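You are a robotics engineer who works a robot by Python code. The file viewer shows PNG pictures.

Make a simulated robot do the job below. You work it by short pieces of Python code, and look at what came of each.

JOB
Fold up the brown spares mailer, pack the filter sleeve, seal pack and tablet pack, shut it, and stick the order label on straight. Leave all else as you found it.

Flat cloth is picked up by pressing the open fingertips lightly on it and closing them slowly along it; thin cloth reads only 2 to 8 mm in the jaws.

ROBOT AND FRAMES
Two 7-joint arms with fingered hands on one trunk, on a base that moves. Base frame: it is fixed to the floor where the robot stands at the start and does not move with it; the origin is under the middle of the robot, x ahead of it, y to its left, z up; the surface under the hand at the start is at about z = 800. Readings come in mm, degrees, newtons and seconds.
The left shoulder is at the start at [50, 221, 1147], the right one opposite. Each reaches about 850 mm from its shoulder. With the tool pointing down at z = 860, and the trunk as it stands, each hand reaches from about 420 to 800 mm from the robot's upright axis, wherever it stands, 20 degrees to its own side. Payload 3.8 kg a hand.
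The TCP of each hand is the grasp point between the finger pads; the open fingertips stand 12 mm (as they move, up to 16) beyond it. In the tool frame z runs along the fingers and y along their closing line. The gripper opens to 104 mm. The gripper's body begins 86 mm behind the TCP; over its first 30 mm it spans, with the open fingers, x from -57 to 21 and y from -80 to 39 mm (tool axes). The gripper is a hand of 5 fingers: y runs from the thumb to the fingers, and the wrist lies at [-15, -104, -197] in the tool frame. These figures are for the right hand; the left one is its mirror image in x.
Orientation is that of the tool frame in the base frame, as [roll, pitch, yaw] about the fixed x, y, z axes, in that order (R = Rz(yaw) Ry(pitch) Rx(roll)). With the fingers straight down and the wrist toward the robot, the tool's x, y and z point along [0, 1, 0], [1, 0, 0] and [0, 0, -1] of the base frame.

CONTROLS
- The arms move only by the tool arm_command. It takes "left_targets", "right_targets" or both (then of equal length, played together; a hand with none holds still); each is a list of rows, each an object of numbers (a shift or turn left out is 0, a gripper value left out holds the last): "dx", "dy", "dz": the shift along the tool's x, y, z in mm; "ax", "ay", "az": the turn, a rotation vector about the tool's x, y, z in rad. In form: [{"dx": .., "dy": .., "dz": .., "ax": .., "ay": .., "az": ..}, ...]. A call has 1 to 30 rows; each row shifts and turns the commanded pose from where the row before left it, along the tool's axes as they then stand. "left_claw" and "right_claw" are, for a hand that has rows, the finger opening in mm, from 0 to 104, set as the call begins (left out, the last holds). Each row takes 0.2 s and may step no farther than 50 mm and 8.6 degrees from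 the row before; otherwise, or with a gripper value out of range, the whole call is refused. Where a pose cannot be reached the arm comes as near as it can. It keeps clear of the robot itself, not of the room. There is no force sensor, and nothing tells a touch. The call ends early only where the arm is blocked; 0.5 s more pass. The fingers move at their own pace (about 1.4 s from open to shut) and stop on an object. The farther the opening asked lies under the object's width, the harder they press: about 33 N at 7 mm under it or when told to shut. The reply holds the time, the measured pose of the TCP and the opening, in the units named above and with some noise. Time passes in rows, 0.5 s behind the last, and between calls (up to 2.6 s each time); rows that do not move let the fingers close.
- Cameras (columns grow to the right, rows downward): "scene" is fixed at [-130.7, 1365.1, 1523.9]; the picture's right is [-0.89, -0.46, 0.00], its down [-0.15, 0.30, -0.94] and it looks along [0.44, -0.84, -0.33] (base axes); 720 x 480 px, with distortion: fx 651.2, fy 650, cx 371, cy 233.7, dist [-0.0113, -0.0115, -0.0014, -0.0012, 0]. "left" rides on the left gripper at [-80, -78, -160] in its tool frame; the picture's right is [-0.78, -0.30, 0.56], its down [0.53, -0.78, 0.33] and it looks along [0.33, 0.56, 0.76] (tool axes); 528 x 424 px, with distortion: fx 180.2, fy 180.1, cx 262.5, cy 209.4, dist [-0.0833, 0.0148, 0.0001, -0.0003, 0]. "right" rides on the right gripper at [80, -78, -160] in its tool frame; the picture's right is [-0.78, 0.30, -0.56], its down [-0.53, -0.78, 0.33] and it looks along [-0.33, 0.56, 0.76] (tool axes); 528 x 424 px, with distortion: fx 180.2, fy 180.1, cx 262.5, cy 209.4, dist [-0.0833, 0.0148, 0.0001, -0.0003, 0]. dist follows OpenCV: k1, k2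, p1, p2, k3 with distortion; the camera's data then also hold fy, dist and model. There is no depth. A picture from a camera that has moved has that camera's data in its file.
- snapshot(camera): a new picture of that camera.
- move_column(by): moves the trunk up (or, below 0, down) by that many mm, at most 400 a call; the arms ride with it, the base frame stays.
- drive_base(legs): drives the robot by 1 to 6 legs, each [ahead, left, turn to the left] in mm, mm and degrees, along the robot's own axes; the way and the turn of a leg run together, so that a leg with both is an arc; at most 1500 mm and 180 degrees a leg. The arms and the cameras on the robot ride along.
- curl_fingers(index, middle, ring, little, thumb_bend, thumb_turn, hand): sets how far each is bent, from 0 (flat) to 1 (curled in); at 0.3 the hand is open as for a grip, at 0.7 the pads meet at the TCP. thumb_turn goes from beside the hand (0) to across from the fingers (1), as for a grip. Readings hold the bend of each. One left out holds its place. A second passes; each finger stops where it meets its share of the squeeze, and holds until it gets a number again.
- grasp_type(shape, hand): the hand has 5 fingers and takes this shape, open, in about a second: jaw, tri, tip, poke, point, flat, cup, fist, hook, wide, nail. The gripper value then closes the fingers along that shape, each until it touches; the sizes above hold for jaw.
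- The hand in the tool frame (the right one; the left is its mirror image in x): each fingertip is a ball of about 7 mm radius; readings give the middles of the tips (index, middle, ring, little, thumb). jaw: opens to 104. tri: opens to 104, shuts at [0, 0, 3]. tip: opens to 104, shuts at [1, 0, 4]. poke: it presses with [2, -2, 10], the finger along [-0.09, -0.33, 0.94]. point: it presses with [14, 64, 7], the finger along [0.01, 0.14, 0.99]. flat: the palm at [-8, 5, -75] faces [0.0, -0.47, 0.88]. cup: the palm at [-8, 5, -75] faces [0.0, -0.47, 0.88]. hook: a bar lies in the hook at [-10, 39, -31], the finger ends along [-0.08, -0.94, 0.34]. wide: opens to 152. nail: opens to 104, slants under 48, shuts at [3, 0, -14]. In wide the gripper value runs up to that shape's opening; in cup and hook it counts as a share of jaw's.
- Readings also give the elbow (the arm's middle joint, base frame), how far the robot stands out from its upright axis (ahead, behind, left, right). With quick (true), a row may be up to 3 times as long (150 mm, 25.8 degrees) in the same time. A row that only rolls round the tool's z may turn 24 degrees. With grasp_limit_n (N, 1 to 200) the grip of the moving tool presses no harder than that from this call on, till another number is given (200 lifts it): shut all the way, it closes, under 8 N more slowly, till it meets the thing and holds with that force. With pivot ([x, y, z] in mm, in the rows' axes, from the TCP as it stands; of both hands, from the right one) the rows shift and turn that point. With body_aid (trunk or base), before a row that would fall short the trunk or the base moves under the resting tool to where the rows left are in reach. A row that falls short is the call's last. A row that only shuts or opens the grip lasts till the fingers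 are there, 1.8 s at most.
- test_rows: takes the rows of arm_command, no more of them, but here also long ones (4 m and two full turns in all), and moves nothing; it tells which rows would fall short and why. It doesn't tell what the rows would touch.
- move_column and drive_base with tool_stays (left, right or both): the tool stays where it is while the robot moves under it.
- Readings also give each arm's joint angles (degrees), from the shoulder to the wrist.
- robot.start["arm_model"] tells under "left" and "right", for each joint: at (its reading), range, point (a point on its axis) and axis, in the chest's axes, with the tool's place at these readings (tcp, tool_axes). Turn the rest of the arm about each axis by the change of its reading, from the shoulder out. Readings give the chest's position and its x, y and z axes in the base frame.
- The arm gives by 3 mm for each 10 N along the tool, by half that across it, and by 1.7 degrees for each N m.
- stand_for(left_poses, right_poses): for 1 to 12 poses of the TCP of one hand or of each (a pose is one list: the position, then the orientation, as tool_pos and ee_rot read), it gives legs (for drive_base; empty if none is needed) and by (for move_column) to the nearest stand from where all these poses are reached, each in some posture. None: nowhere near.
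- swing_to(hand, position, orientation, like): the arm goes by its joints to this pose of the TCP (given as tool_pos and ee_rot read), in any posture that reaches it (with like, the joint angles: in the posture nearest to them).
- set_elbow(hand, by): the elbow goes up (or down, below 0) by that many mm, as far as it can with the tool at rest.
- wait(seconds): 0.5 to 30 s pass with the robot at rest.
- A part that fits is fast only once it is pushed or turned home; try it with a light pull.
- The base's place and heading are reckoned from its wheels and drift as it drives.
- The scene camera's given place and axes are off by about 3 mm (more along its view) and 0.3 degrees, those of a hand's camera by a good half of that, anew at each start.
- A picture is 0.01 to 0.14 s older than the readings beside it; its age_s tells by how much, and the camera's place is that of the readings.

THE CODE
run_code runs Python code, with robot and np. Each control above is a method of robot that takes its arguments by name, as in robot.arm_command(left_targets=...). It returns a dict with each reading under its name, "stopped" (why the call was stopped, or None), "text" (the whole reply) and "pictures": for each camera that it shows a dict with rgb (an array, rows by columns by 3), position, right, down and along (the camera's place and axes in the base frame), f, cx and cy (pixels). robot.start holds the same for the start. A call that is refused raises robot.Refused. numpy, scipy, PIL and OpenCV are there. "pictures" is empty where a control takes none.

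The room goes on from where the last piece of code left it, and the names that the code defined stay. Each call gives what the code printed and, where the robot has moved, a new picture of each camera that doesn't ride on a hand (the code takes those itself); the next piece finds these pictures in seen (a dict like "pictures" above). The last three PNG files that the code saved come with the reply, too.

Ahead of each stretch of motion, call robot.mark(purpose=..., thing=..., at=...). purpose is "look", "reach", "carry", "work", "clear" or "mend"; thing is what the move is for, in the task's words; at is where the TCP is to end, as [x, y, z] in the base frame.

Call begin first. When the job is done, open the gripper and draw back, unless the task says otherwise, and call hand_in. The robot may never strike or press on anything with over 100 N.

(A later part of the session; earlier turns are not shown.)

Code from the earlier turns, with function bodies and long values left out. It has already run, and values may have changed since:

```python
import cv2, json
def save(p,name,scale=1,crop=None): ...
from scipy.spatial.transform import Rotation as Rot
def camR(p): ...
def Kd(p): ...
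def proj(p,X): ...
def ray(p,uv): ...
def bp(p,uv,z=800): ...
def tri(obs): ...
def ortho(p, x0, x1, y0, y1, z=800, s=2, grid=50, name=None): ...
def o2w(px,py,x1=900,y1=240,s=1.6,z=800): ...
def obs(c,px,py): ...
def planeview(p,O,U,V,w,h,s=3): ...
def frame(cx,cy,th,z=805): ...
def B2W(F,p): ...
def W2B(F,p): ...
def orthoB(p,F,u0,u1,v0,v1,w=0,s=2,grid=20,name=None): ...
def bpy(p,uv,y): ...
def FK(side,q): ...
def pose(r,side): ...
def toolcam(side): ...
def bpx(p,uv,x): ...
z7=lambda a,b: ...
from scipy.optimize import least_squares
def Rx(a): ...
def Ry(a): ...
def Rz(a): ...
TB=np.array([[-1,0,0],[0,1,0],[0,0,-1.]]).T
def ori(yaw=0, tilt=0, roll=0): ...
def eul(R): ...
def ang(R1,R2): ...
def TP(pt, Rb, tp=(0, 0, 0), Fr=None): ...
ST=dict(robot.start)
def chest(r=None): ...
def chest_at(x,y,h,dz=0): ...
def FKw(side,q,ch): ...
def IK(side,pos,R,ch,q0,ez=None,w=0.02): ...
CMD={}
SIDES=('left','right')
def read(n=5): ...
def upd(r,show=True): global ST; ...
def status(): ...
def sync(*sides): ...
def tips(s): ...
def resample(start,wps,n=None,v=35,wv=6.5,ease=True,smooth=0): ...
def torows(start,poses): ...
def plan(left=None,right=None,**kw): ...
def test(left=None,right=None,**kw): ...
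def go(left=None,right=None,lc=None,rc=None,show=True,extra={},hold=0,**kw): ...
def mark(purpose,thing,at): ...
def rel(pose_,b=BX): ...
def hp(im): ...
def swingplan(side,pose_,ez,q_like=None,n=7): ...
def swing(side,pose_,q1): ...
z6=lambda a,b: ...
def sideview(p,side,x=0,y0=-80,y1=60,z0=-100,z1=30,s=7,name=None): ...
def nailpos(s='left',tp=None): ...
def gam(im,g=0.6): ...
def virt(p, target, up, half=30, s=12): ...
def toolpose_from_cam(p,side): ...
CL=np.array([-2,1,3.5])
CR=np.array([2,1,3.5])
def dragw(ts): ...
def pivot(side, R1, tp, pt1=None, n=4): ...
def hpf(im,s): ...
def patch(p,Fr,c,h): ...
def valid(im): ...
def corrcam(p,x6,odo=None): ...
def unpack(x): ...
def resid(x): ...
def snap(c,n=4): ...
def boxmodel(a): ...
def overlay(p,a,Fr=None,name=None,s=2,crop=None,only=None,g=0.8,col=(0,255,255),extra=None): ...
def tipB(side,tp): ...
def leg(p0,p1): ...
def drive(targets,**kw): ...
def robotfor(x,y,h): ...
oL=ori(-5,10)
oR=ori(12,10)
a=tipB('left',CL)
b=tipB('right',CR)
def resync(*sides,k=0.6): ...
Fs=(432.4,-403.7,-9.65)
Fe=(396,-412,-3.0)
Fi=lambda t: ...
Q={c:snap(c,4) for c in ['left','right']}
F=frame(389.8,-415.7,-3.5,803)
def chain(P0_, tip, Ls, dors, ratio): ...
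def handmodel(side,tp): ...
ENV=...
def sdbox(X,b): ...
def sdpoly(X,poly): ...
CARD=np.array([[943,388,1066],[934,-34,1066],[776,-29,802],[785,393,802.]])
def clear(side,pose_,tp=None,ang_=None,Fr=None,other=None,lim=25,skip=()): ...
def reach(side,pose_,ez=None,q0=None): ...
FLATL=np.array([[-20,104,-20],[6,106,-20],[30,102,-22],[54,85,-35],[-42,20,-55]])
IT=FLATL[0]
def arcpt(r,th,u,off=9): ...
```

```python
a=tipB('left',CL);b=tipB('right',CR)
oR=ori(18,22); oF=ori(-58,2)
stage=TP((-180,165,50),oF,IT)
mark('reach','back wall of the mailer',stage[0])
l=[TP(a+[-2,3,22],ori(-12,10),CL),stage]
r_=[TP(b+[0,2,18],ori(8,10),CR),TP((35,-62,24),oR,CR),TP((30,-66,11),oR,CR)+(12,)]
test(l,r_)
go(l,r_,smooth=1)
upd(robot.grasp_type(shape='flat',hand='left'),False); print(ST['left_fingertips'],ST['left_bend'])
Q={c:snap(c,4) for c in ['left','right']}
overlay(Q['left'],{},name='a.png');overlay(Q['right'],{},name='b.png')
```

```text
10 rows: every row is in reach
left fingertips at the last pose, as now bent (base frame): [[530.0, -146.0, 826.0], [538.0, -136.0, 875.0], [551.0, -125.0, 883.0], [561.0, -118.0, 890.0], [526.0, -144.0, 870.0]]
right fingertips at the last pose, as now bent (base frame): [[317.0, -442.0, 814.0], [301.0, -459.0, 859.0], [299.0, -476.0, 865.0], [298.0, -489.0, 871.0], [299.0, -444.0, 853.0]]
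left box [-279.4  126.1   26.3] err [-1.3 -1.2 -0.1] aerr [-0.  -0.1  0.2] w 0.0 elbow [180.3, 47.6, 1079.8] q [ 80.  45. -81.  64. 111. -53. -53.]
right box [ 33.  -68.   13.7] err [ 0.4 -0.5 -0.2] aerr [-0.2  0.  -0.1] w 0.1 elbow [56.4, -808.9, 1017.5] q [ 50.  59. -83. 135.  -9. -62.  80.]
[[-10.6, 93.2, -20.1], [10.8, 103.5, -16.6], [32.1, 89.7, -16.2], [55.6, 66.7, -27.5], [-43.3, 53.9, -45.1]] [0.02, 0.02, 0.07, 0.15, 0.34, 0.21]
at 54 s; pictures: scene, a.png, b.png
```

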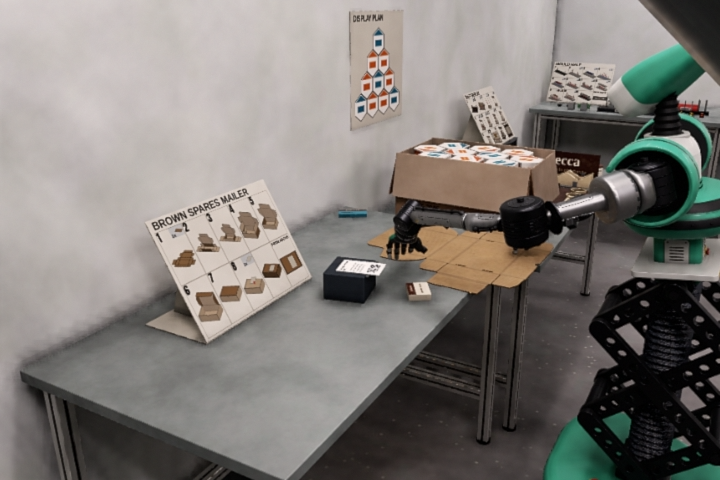

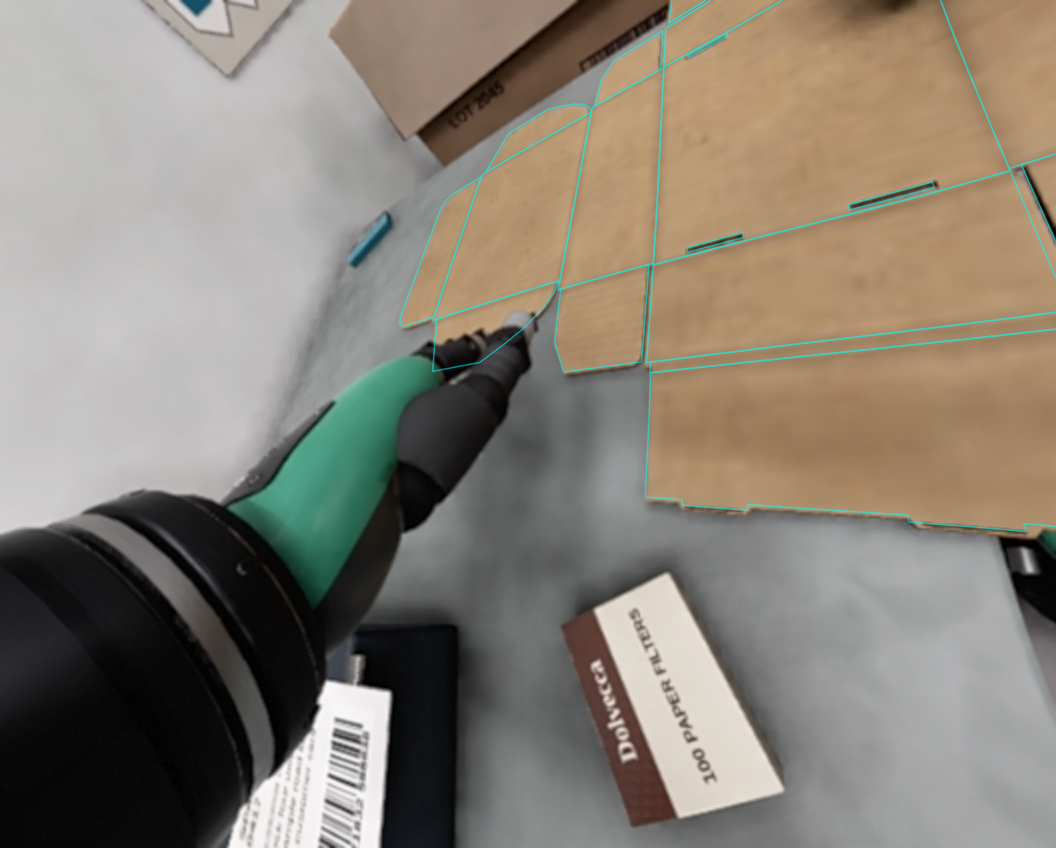

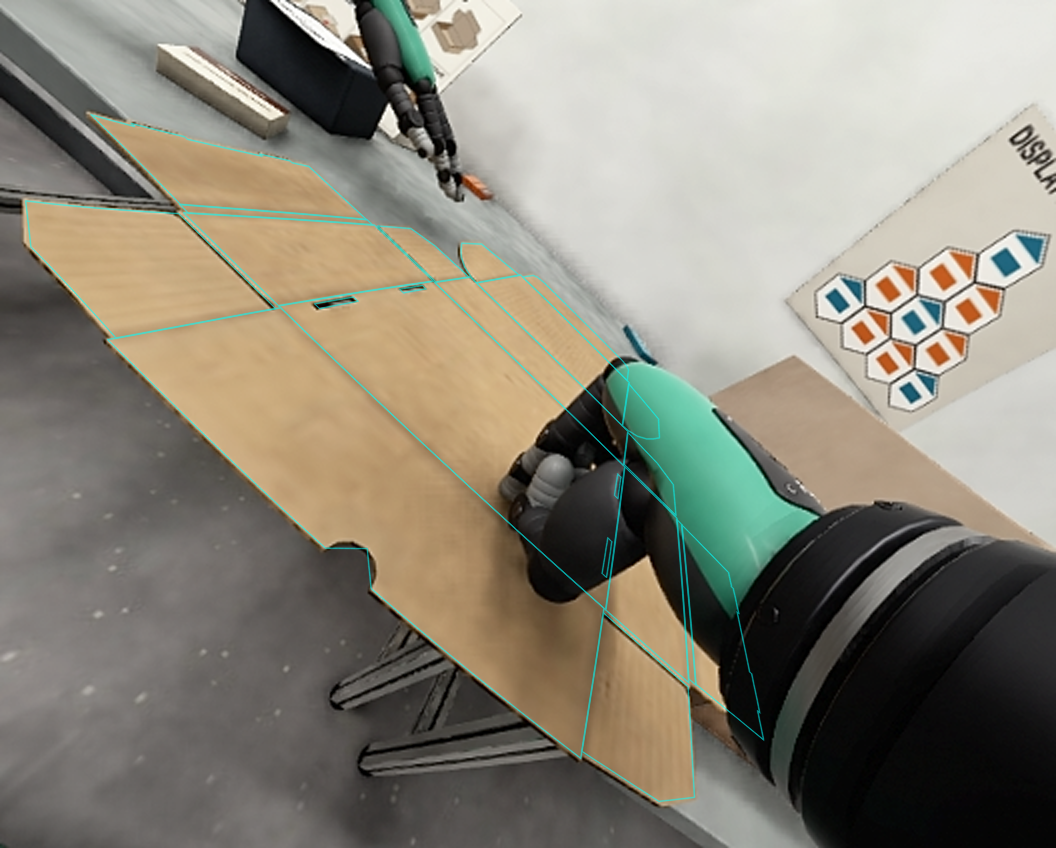

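```python
upd(robot.curl_fingers(hand='left',thumb_bend=1.0,thumb_turn=0.55),False); print(ST['left_fingertips'],ST['left_bend'])
IT=np.array(ST['left_fingertips'][0])
stage=TP((-190,172,12),oF,IT); print(clear('left',stage,ang_={}))
mark('work','brown spares mailer',TP((30,-66,0),oR,CR)[0])
go([stage],[TP((30,-66,5),oR,CR),TP((30,-66.5,0.5),oR,CR)],v=8,hold=1)
print(ST['left_fingertips'],tips('left'),tips('right')[0])
Q={c:snap(c,4) for c in ['left','right','scene']}
def tilted(F,deg,ve=-38):
    G=dict(F); M=Rx(deg); G['R']=F['R']@M; piv=np.array([0,ve,-2.5]); G['O']=F['O']+F['R']@(piv-M@piv); return G
overlay(Q['left'],{},tilted(F,10),name='a.png');overlay(Q['right'],{},tilted(F,10),name='b.png');overlay(Q['scene'],{},tilted(F,10),name='c.png',s=5,crop=(340,180,580,320))
```

```text
[[-10.6, 93.2, -20.1], [9.7, 105.9, -19.7], [32.0, 97.2, -23.7], [55.5, 75.8, -36.0], [-38.9, 40.8, -46.3]] [0.02, 0.0, 0.0, 0.0, 1.0, 0.11]
table:index 8,middle 8,ring 11 | dL:middle 20
left box [-273.4  131.3  -12.8] err [ 0.6 -0.7 -1.5] aerr [-0.  -0.1  0.3] w 49.5 elbow [189.1, 32.6, 1065.8] q [ 78.  41. -83.  58. 114. -50. -58.]
right box [ 33.3 -68.2   5.9] err [ 0.7 -0.2  2.5] aerr [-0.   0.1 -0.1] w 0.1 elbow [52.7, -805.1, 1011.0] q [ 49.  58. -83. 134. -11. -61.  80.]
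[[-10.6, 93.2, -20.1], [9.7, 105.9, -19.7], [32.0, 97.2, -23.7], [55.5, 75.8, -36.0], [-38.1, 40.3, -47.1]] [[-189.7  171.7   10.7]
 [-189.8  195.7   10.8]
 [-209.2  209.8   14.4]
 [-240.2  218.    25.9]
 [-220.5  119.7   35.8]] [ 30.5 -67.1   2.5]
at 57 s; pictures: scene, a.png, b.png, c.png
```

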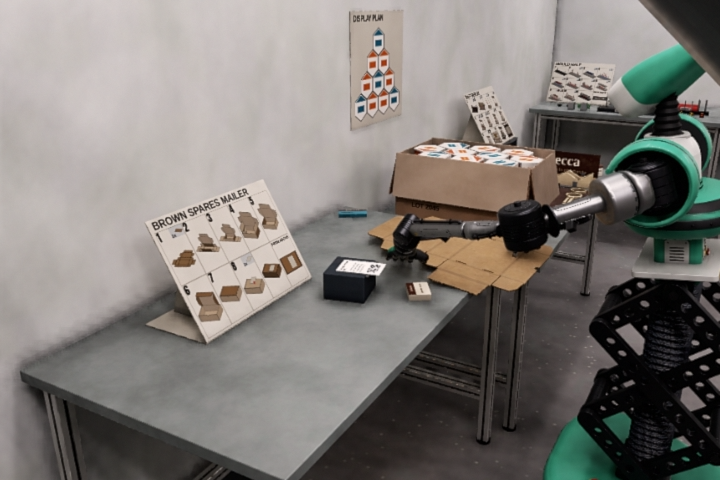

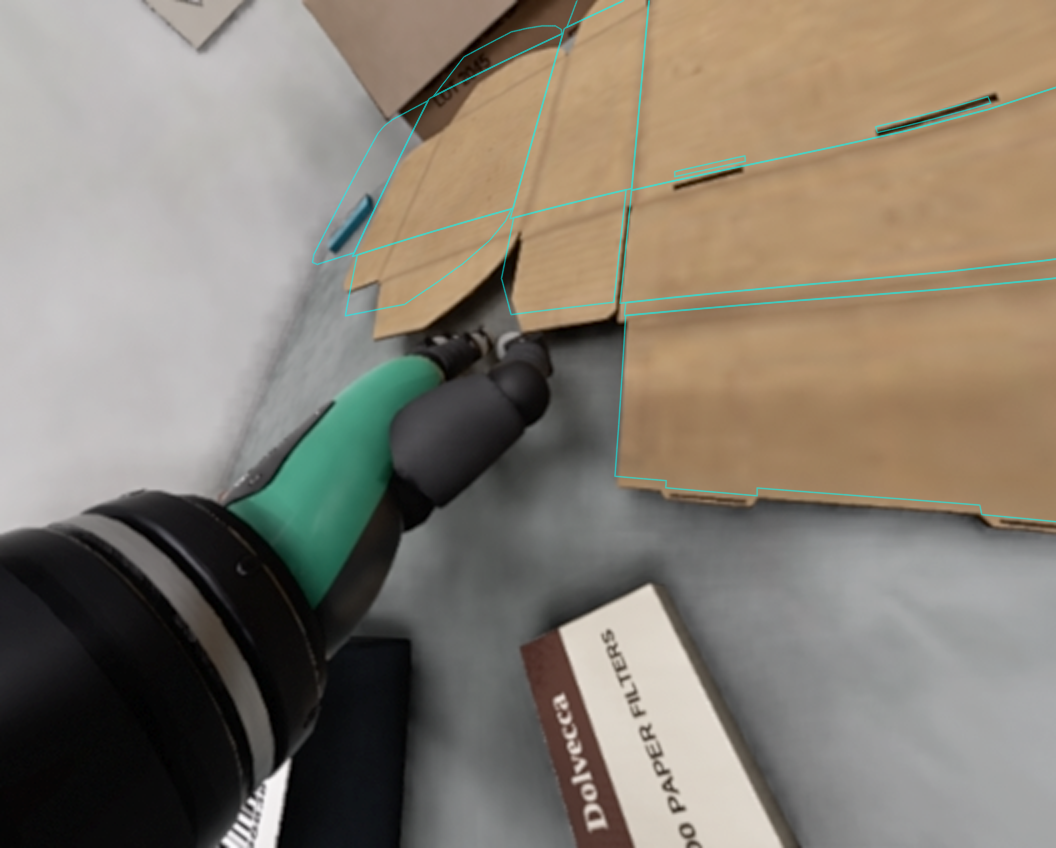

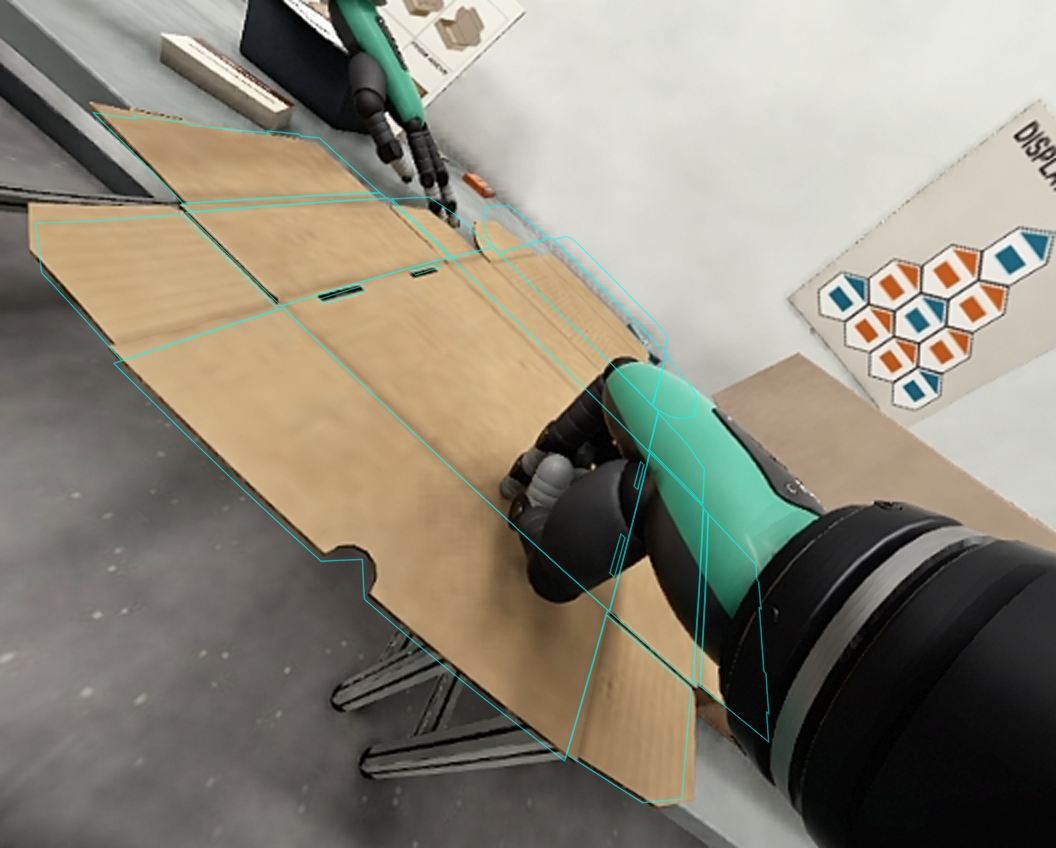

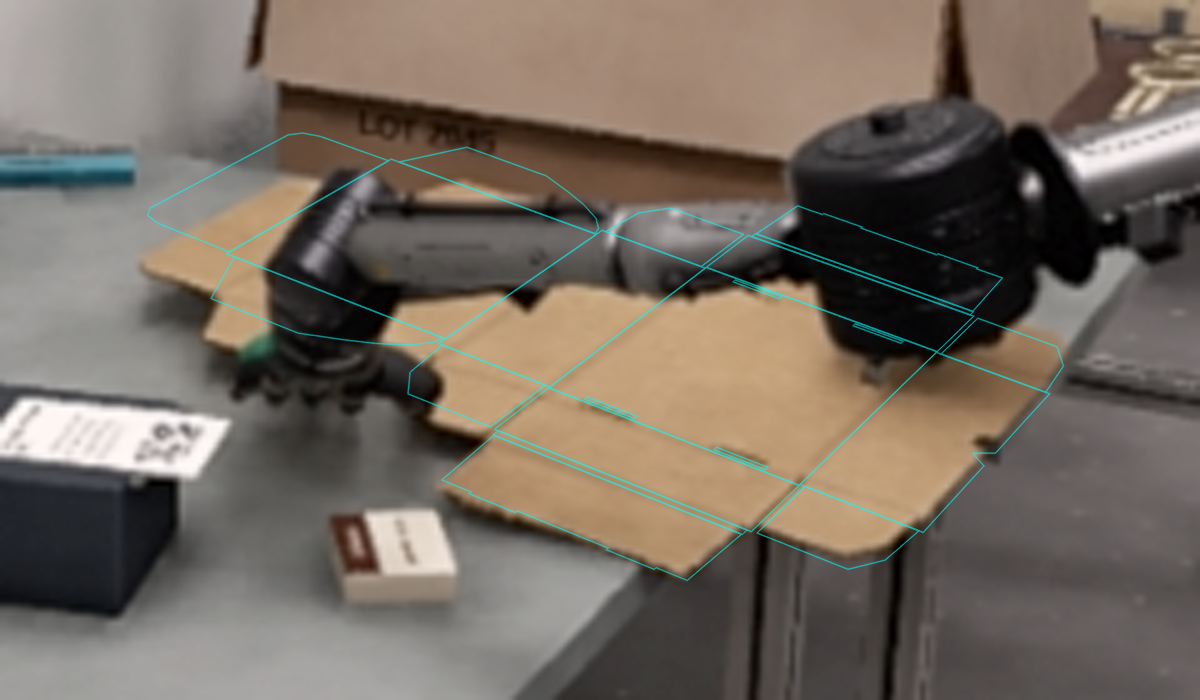

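```python
def mkF(a):
    G=frame(a['x'],a['y'],a['h'],a.get('z',803))
    return tilted(G,a['tilt']) if a.get('tilt') else G
def px(x,y,s=2,crop=(0,0)): return (crop[0]+(x+0.5)/s-0.5,crop[1]+(y+0.5)/s-0.5)
def mpt(a,name,xy):
    if name=='base': return np.array([xy[0],xy[1],xy[2] if len(xy)>2 else 0.])
    f=boxmodel(a)[1][name]; return f[0]+xy[0]*f[1]+xy[1]*f[2]+(xy[2]*f[3] if len(xy)>2 else 0)
def fit(obs,a0,free,prior=0.02):
    def f(x):
        a={**a0,**dict(zip(free,x))}; G=mkF(a)
        return np.concatenate([proj(c,B2W(G,mpt(a,n,xy)))-uv for c,uv,n,xy in obs]+[prior*(x-x0)])
    x0=np.array([a0.get(k,0.) for k in free],float); s=least_squares(f,x0,loss='soft_l1')
    a={**a0,**dict(zip(free,map(float,s.x)))}; print({k:round(a[k],1) for k in free},'res',s.fun[:2*len(obs)].round(1)); return a
A=dict(x=389.8,y=-415.7,h=-3.5,tilt=6)
Lc=Q['left'];Rc_=Q['right']
obs=[(Lc,px(375,338),'dL',(126,63)),(Lc,px(520,232),'lid',(-111,0)),(Lc,px(523,332),'bL',(56,74)),(Lc,px(380,283),'lid',(-109,150)),(Lc,px(675,186),'base',(-116.5,57)),(Lc,px(743,170),'base',(-116.5,25)),(Lc,px(877,132),'base',(-116.5,-25)),(Lc,px(996,97),'base',(-116.5,-57)),(Lc,px(617,478),'iL',(73,71)),(Rc_,px(90,103),'iL',(-73,71)),(Rc_,px(276,299),'base',(-121,-80)),(Rc_,px(110,342),'f',(-120,73.5)),(Rc_,px(584,757),'f',(120,73.5))]
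A2=fit(obs,A,['x','y','h','tilt','b','lid','f','sL','dL','bL'])
G=mkF(A2)
for n,xy in [('dL',(45,51)),('dL',(66,63)),('dL',(126,63)),('bL',(56,74)),('lid',(-111,45))]: print(n,W2B(F,B2W(G,mpt(A2,n,xy))))
```

```text
{'x': 390.5, 'y': -414.8, 'h': -3.3, 'tilt': 6.2, 'b': -3.1, 'lid': 1.4, 'f': 3.1, 'sL': 0.7, 'dL': -0.0, 'bL': 0.2} res [-0.3  0.5  2.  -0.8 -0.   0.   0.9 -1.3  0.1  0.1  0.4 -1.1 -1.2  0.4 -2.7 -0.1  0.7  2.2 -0.5 -0.4  1.7  1.6 -0.3 -0.4 -0.4  0.3]
dL [-163.8  195.8   19.9]
dL [-175.9  216.7   21.5]
dL [-176.1  276.5   26.2]
bL [-195.5  133.3   15.8]
lid [-112.8  196.    19.9]
at 57 s; pictures: none, as the robot has not moved
```

```python
mark('reach','back wall of the mailer',TP((-108,200,8),oF,IT)[0])
go([TP((-186,175,8),oF,IT)],[TP((30,-67,-2),oR,CR)],v=4,show=False)
go([TP((-108,200,8),oF,IT)],v=20)
print(tips('left'))
Q={c:snap(c,3) for c in ['left','right']}
A=dict(x=390.5,y=-414.8,h=-3.3,tilt=10,b=-3)
overlay(Q['left'],A,mkF(A),name='a.png');overlay(Q['right'],A,mkF(A),name='b.png')
```

```text
left box [-193.1  158.6  -15.9] err [-1.1 -1.4 -0.6] aerr [-0.1 -0.2  0.3] w 53.8 elbow [217.1, -24.9, 1058.7] q [ 78.  29. -83.  50. 109. -49. -52.]
right box [ 33.2 -68.6   0.8] err [ 0.6 -0.1 -0.1] aerr [-0.3  0.  -0.1] w 0.1 elbow [51.9, -810.0, 1012.5] q [ 48.  58. -83. 134. -12. -61.  81.]
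[[-109.7  198.3    8.3]
 [-109.5  223.     7.6]
 [-128.9  237.2   11.2]
 [-160.   245.4   22.7]
 [-129.6  140.5   38.8]]
at 59 s; pictures: scene, a.png, b.png
```

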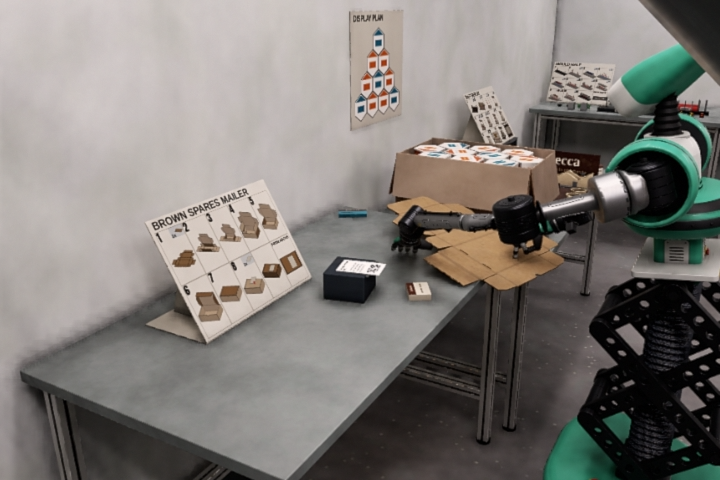

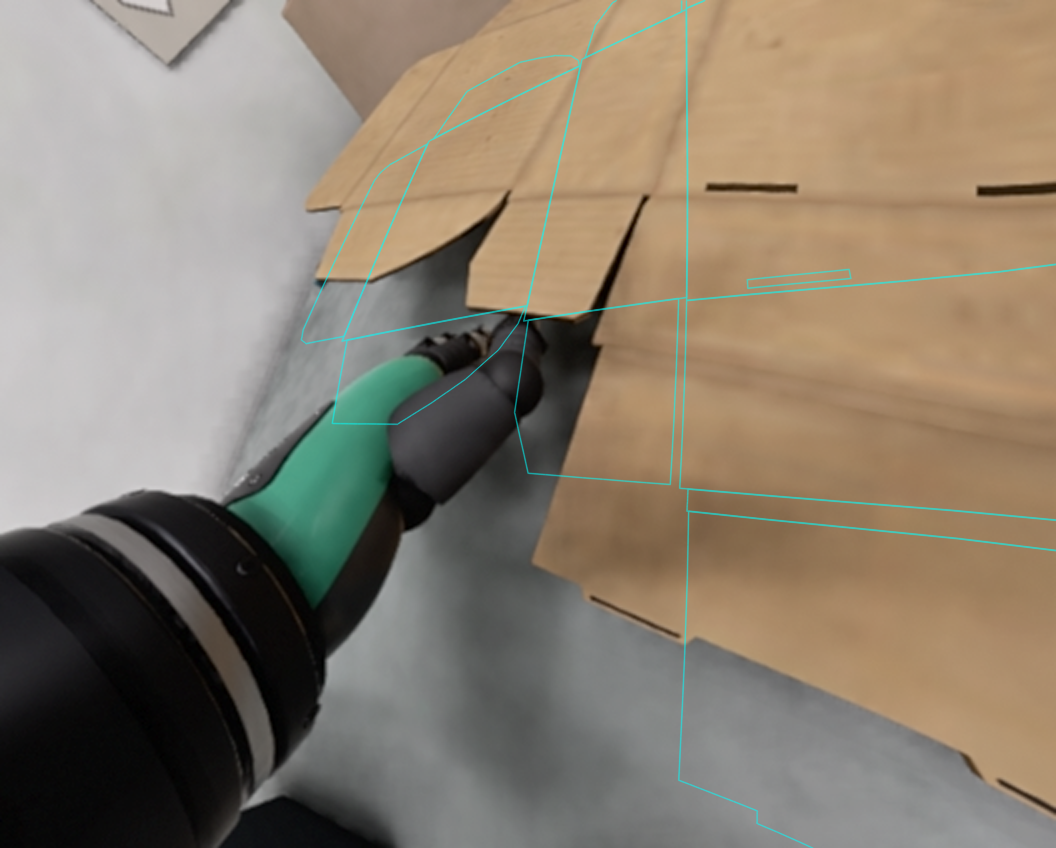

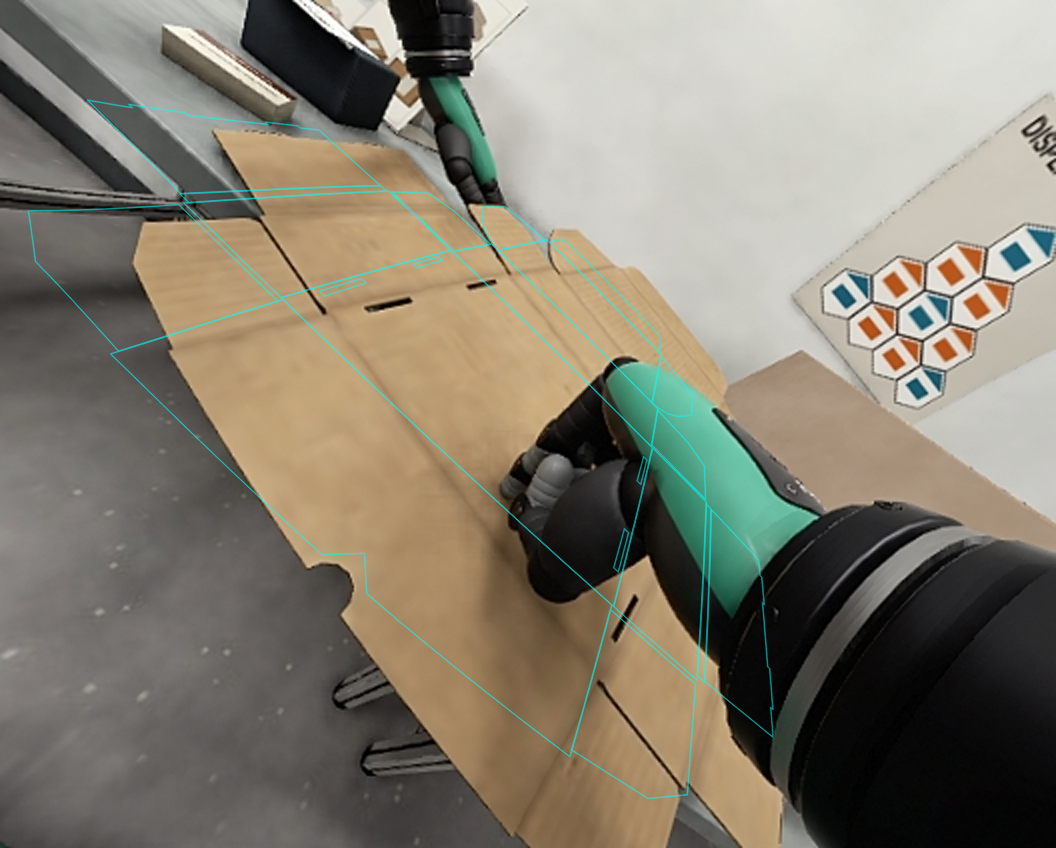

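```python
def mkF(a):
    G=frame(a['x'],a['y'],a['h'],a.get('z',803))
    if a.get('tilt'): G=tilted(G,a['tilt'])
    if 'px' in a or 'py' in a: G['R']=G['R']@Rx(a.get('px',0))@Ry(a.get('py',0))
    return G
Lc=Q['left'];Rc_=Q['right']
obs=[(Lc,px(316,280),'dL',(126,63)),(Lc,px(510,191),'lid',(-111,0)),(Lc,px(467,306),'bL',(56,74)),(Lc,px(577,319),'bL',(3,73)),(Lc,px(341,207),'lid',(-109,150)),(Lc,px(707,187),'base',(-116.5,57)),(Lc,px(797,188),'base',(-116.5,25)),(Lc,px(978,191),'base',(-116.5,-25)),(Lc,px(533,562),'iL',(73,71)),(Rc_,px(213,130),'iL',(-73,71)),(Rc_,px(324,312),'base',(-121,-80)),(Rc_,px(600,683),'base',(121,-80)),(Rc_,px(170,349),'f',(-120,73.5)),(Rc_,px(514,835),'f',(120,73.5)),(Rc_,px(615,640),'base',(116.5,-57)),(Rc_,px(366,309),'base',(-116.5,-57))]
A=fit(obs,dict(x=385,y=-430,h=-20,z=812,px=12,py=0),['x','y','h','z','px','py','b','lid','f','sL','dL','bL'])
G=mkF(A)
for k in (0,1,4): print(k,W2B(G,B2W(F,tips('left')[k])))
print('R',W2B(G,B2W(F,tips('right')[0])))
for n,xy in [('iR',(73,71)),('iR',(-73,71)),('dR',(126,63)),('t',(100,66)),('bL',(56,74)),('bL',(3,74)),('dL',(66,63)),('sL',(-78,73)),('sL',(-78,0)),('sR',(-78,0)),('sR',(78,73))]: print(n,xy,B2W(G,mpt(A,n,xy)))
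overlay(Q['left'],A,G,name='a.png');overlay(Q['right'],A,G,name='b.png');overlay(snap('scene'),A,G,name='c.png',s=5,crop=(340,180,580,320))
```

```text
{'x': 378.1, 'y': -442.0, 'h': -15.4, 'z': 812.1, 'px': 15.7, 'py': 3.0, 'b': -3.8, 'lid': 1.3, 'f': 1.0, 'sL': 0.8, 'dL': -1.4, 'bL': 7.4} res [ 0.5 -0.8  2.4 -0.8 -0.1  0.9  5.4 -1.1  0.9 -0.7  0.6 -0.3  0.5  0.2 -2.4  0.3  0.1 -0.5 -1.  -0.   0.3 -0.6  0.5 -4.  -1.5 -0.3 -0.  -1.2  0.1 -3.7  0.
 -0.5]
0 [-174.   168.9  -57.7]
1 [-178.5  192.   -65.1]
4 [-184.   118.7  -12.3]
R [ 15.  -56.6   4.6]
iR (73, 71) [ 377.1 -724.5  817.9]
iR (-73, 71) [ 241.6 -687.1  778.3]
dR (126, 63) [ 594.8 -681.5  868.5]
t (100, 66) [ 699.8 -633.6  893.4]
bL (56, 74) [ 550.5 -289.6  864.1]
bL (3, 74) [ 500.5 -275.9  853.2]
dL (66, 63) [ 626.5 -329.8  871.1]
sL (-78, 73) [ 354.5 -234.   801.8]
sL (-78, 0) [ 336.3 -304.6  797.1]
sR (-78, 0) [ 275.1 -539.4  784.7]
sR (78, 73) [ 401.5 -649.9  823.3]
at 59 s; pictures: a.png, b.png, c.png
```

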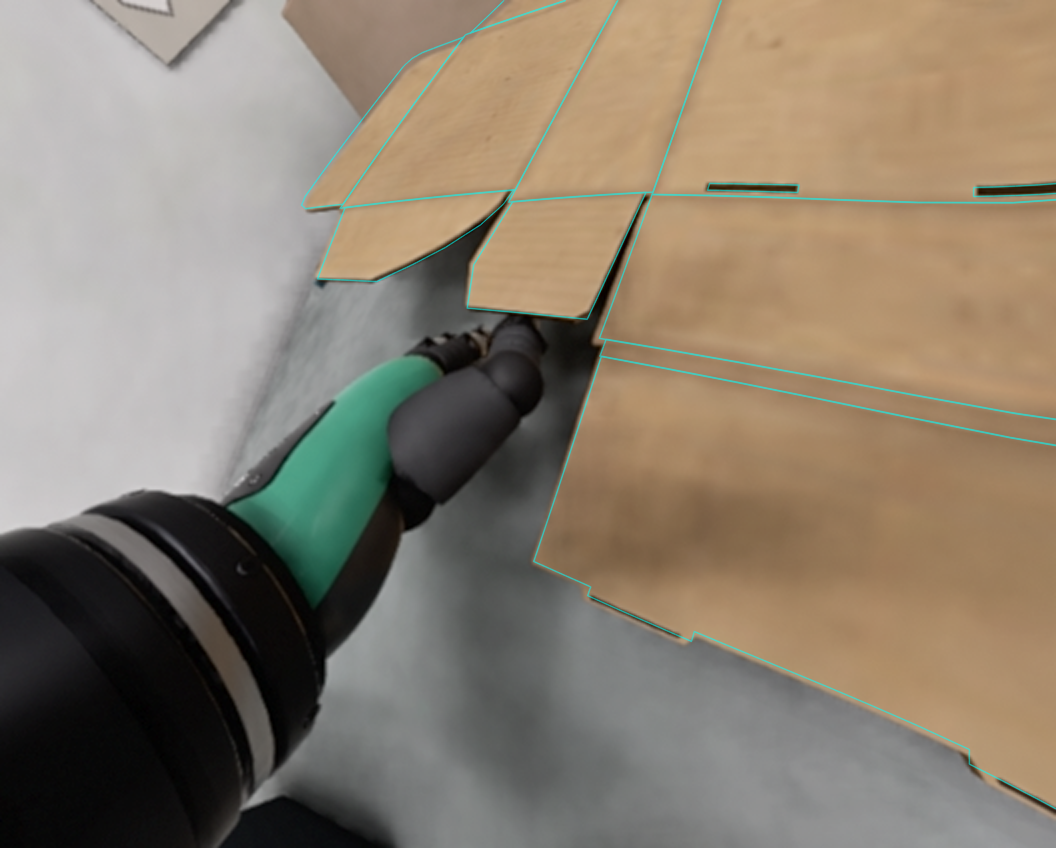

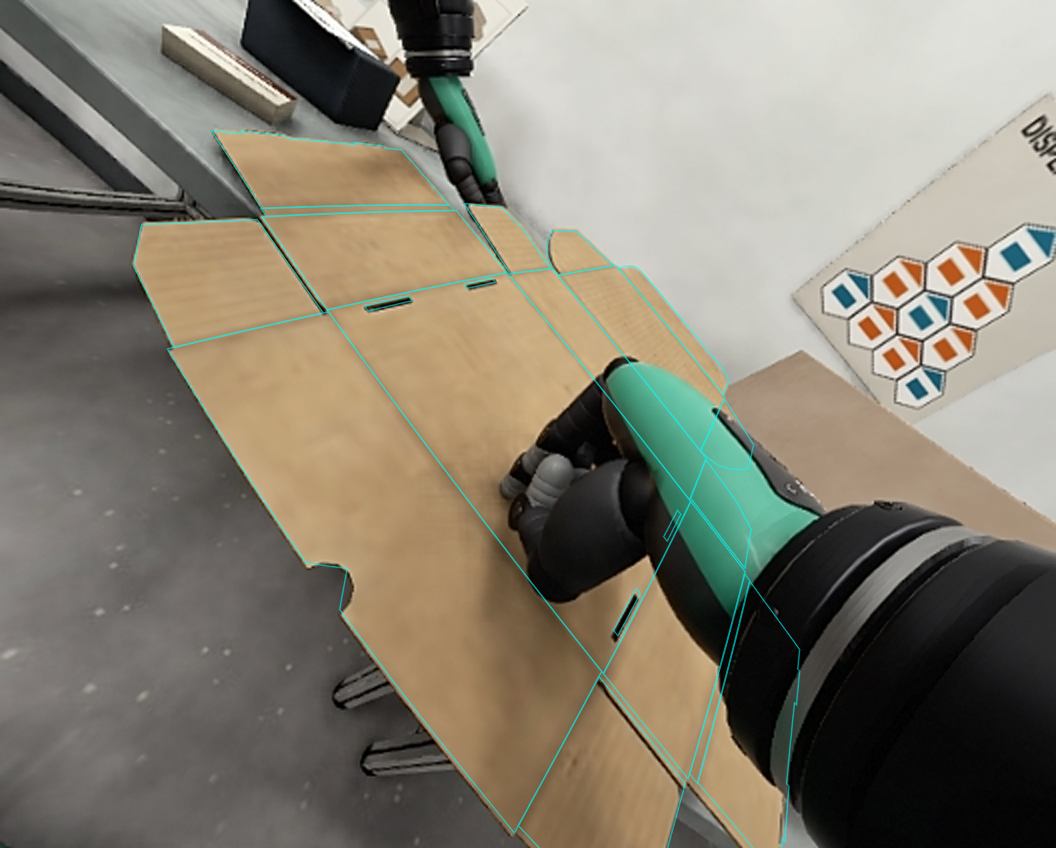

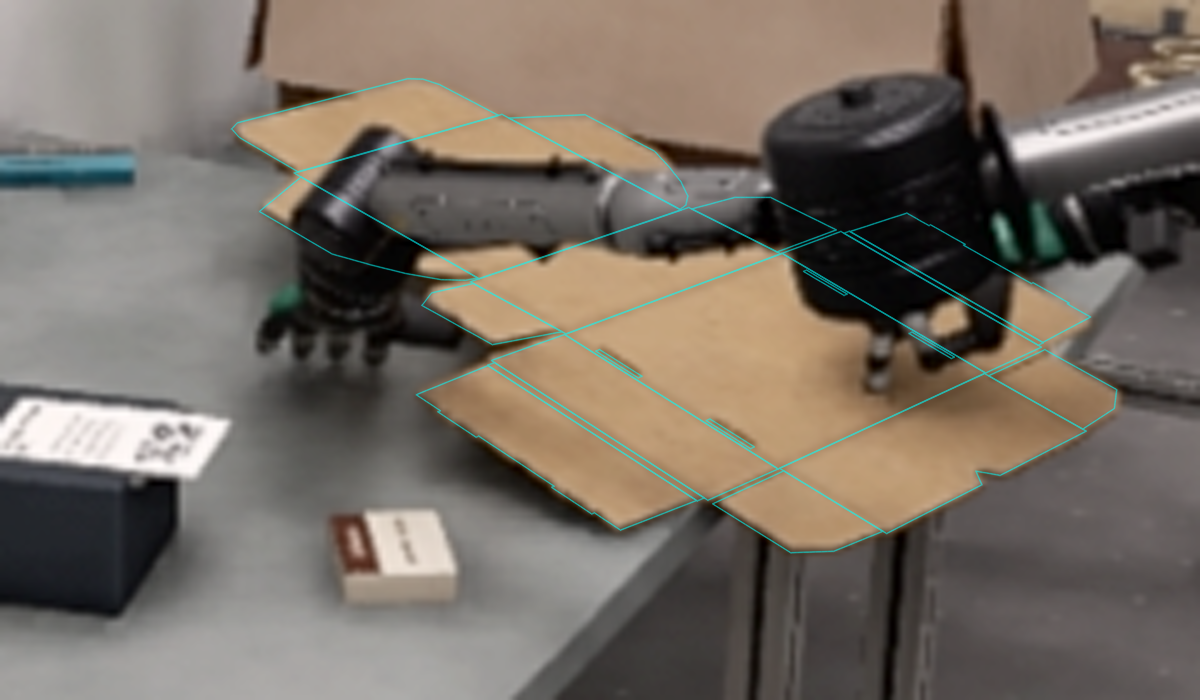

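```python
def drawhand(im,p,side,s=2,crop=(0,0),tp=None,pose_=None,col=(255,60,60)):
    names,pts,rad=handmodel(side,ST[side+'_fingertips'] if tp is None else tp); pp,R=pose_ or pose(ST,side); X=pp+pts@R.T
    uv=(proj(p,X)-crop[:2]+0.5)*s-0.5; dist=np.linalg.norm(X-p['position'],axis=1); ov=im.copy()
    for k in range(0,len(X),2):
        if np.all(np.abs(uv[k])<3000) and dist[k]>60: cv2.circle(ov,tuple(uv[k].astype(int).tolist()),int(rad[k]/dist[k]*p['f']*s),col,1,cv2.LINE_AA)
    return cv2.addWeighted(im,.5,ov,.5,0)
sc=snap('scene',8)
c1=(370,190,470,270);c2=(170,0,290,130);c3=(190,150,310,280)
ims=[drawhand(overlay(sc,None,s=7,crop=c1,g=.55),sc,'left',7,np.array(c1)),drawhand(overlay(Q['right'],None,s=5,crop=c2,g=.55),Q['right'],'left',5,np.array(c2)),drawhand(overlay(Q['left'],None,s=5,crop=c3,g=.55),Q['left'],'left',5,np.array(c3))]
save(ims[0],'a.png');save(np.hstack(ims[1:]),'b.png')
print(ST['left_fingertips'],ST['left_bend'])
```

```text
[[-11.1, 92.6, -20.8], [9.7, 105.9, -19.7], [32.0, 97.2, -23.7], [55.5, 75.8, -36.0], [-49.4, 46.0, -52.9]] [0.01, 0.0, 0.0, 0.0, 1.0, 0.0]
at 59 s; pictures: a.png, b.png
```

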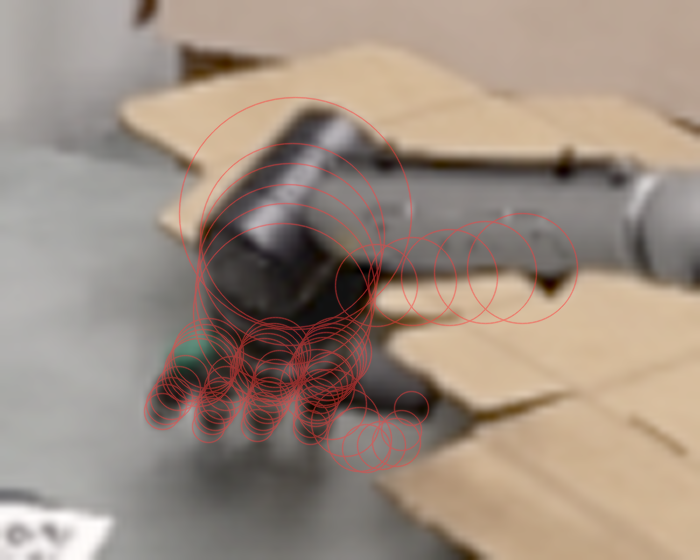

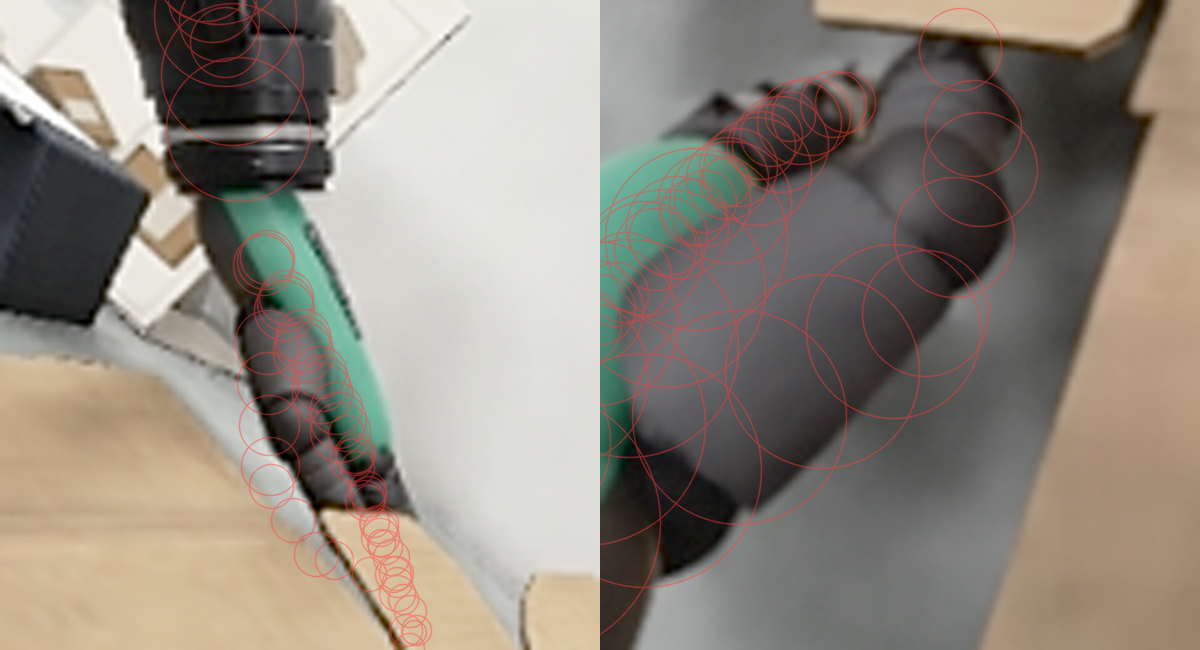

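```python
import inspect
def handmodel(side,tp):
    tp=np.array(tp,float).copy(); m=np.array([1,1,1.]) if side=='right' else np.array([-1,1,1.]); tp*=m
    S=[]
    def cap(n,a,b,r,r2=None):
        a=np.array(a,float);b=np.array(b,float);k=max(2,int(np.linalg.norm(b-a)/7)+1)
        for t in np.linspace(0,1,k): S.append((n,(a+(b-a)*t)*m,r+((r2 or r)-r)*t))
    cap('wrist',(-15,-104,-197),(-15,-100,-192),44);cap('flange',(-15,-95,-185),(-15,-57,-134),36)
    cap('cam',(20,-72,-155),(82,-82,-166),16,22)
    for x in (9,-15,-42): cap('palm',(x,-35,-114),(x,24,-81),15)
    for i,(n,x,L) in enumerate((('index',12,1),('middle',-8,1.02),('ring',-27,.97),('little',-46,.82))):
        mc=np.array([x,24-(3,0,3,8)[i]+3,-77-(0,0,1,4)[i]]); d=tp[i]-mc
        c=chain(mc,tp[i],np.array([47,25,17])*L,np.array([0,d[2],-d[1]]),0.7)
        for j in range(3): cap(n,c[j],c[j+1],(10,9,8)[j],(9,8,7)[j])
    cm=np.array([3,-22,-92.]); d=tp[4]-cm
    c=chain(cm,tp[4],np.array([50,30,22]),np.array([0,-d[2],d[1]]) if tp[4][0]<22 else np.array([1,-0.3,0.]),1.0)
    for j in range(3): cap('thumb',c[j],c[j+1],(15,10,9)[j],(13,10,7.5)[j])
    return np.array([s[0] for s in S]),np.array([s[1] for s in S]),np.array([s[2] for s in S])
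Gt=mkF(A); At=dict(A)
F=frame(379.5,-442,-15.4,803)
edge=lambda y: 362+0.0243*y
for u in (-120,0,120):
    p=B2W(F,(u,0,0)); print(u,'edge v',(edge(p[1])-p[0])/np.cos(np.radians(14)))
TT=np.array([-46,44,-51.]); tpL=np.array(ST['left_fingertips']);tpL[4]=TT
print('now',tipB('left',TT), Rot.from_matrix(F['R'].T@CMD['left'][1]@TB.T).as_euler('ZYX',degrees=True))
for pt,o in [((-160,135,30),ori(-48,5,15)),((-135,150,24),ori(-52,8,25)),((-105,163,22),ori(-55,8,30))]:
    ps=TP(pt,o,TT); print(pt,clear('left',ps,tpL,At,Gt),reach('left',ps))
for th,o in [(20,ori(-55,8,30)),(45,ori(-58,10,30)),(70,ori(-62,12,35)),(90,ori(-66,14,40)),(120,ori(-72,16,50))]:
    ps=TP(arcpt(88,th,-103),o,TT); print(th,clear('left',ps,tpL,{'b':th}),reach('left',ps))
```

```text
-120 edge v -59.050071383466815
0 edge v -29.105147261018704
120 edge v 0.8397768614293485
now [-186.7  116.    37.2] [-46.1   0.    2. ]
(-160, 135, 30) table:index 10,middle 15,ring 24 | bL:thumb -8,palm 0,index 4 | dL:index 15,middle 15,ring 19 | sL:thumb 18 | rL:thumb 21 | iL:thumb 22 q [ 79  28 -86  58  97 -35 -49] e 0/0 el [ 217.  -25. 1059.]
(-135, 150, 24) table:index 13,thumb 19,middle 23 | b:thumb 23 | bL:thumb -12,palm -3,index 4 | lid:index 25 | dL:ring -7,middle -6,little -2 q [ 80  25 -90  57  98 -26 -56] e 0/0 el [ 223.  -41. 1059.]
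(-105, 163, 22) table:index 15,thumb 16 | b:thumb 9,palm 12,index 15 | bL:thumb -14,palm 1,index 13 | lid:index 3,middle 4,ring 9 | dL:middle -10,palm -9,index -9 q [ 80  20 -92  53  96 -23 -58] e 0/0 el [ 230.  -66. 1059.]
20 table:index 15,thumb 16 | b:thumb -10 | bL:thumb -8 | lid:index -9,middle -8,thumb -7 | dL:ring -10,middle -8,index -8 q [ 80  20 -92  53  96 -22 -58] e 0/0 el [ 231.  -69. 1059.]
45 b:thumb -6 | bL:thumb -3 | lid:thumb -9,index -3,middle 5 | dL:middle -11,thumb -9,little -8 q [ 79  25 -84  61  94 -27 -60] e 0/0 el [ 224.  -43. 1059.]
70 b:thumb -0 | bL:thumb 2 | lid:thumb -7,index 3,palm 7 | dL:palm -14,index -9,thumb -8 q [ 78  32 -81  73  90 -26 -62] e 0/0 el [ 209.   -7. 1059.]
90 b:thumb 3 | bL:thumb 6 | lid:thumb -7,palm 8,index 10 | dL:palm -14,thumb -8,index -1 q [ 76  38 -81  82  93 -23 -69] e 0/0 el [ 195.   19. 1059.]
120 b:thumb 7 | bL:thumb 10 | lid:thumb -6,palm 19,index 22 | dL:thumb -13,palm -5,flange 9 q [ 74  46 -83  93 103 -15 -89] e 0/0 el [ 171.   52. 1059.]
at 59 s; pictures: none, as the robot has not moved
```

```python
oR=ori(28,22)
print(tipB('right',CR))
mark('mend','brown spares mailer',TP((8,-28,3),oR,CR)[0])
go(right=[TP((13,-50,5),oR,CR),TP((8,-29,10),oR,CR),TP((8,-28,3),oR,CR)+(5,)],v=12,show=False)
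print(tips('right')[0])
mark('reach','back wall of the mailer',TP((-128,164,22),ori(-52,8,25),TT)[0])
go(left=[TP((-165,138,29),ori(-48,5,15),TT),TP((-128,164,22),ori(-52,8,25),TT)],v=14,wv=4)
print(tips('left'))
Q={c:snap(c,3) for c in ['left','right','scene']}
A=dict(x=379.5,y=-442,h=-15.4,b=0)
def show(A,cams=('left','right','scene'),G=None,crop=(360,130,600,320),**kw):
    G=G or mkF(A) if A else None
    for c,n in zip(cams,'abc'):
        if c=='scene': overlay(Q[c],A,G,name=n+'.png',s=4,crop=crop,**kw)
        else: overlay(Q[c],A,G,name=n+'.png',**kw)
show(At)
```

```text
[ 15.1 -56.4  -2. ]
[  9.  -29.6   6.4]
left box [-198.6  192.3  -12.5] err [-1.4 -1.  -2.6] aerr [ 0.2 -0.1  0.2] w 49.8 elbow [228.2, -63.9, 1052.7] q [ 78.  21. -86.  50.  98. -28. -60.]
right box [ 11.1 -29.6  10. ] err [ 0.2 -0.6  4.1] aerr [-0.   0.1  0.1] w 0.1 elbow [67.5, -797.7, 1011.2] q [ 50.  55. -81. 130.  -8. -61.  79.]
[[-113.2  230.    12.7]
 [-114.9  250.9   23. ]
 [-133.9  260.1   34.9]
 [-162.7  259.6   53.1]
 [-136.4  168.2   20. ]]
at 63 s; pictures: scene, a.png, b.png, c.png
```

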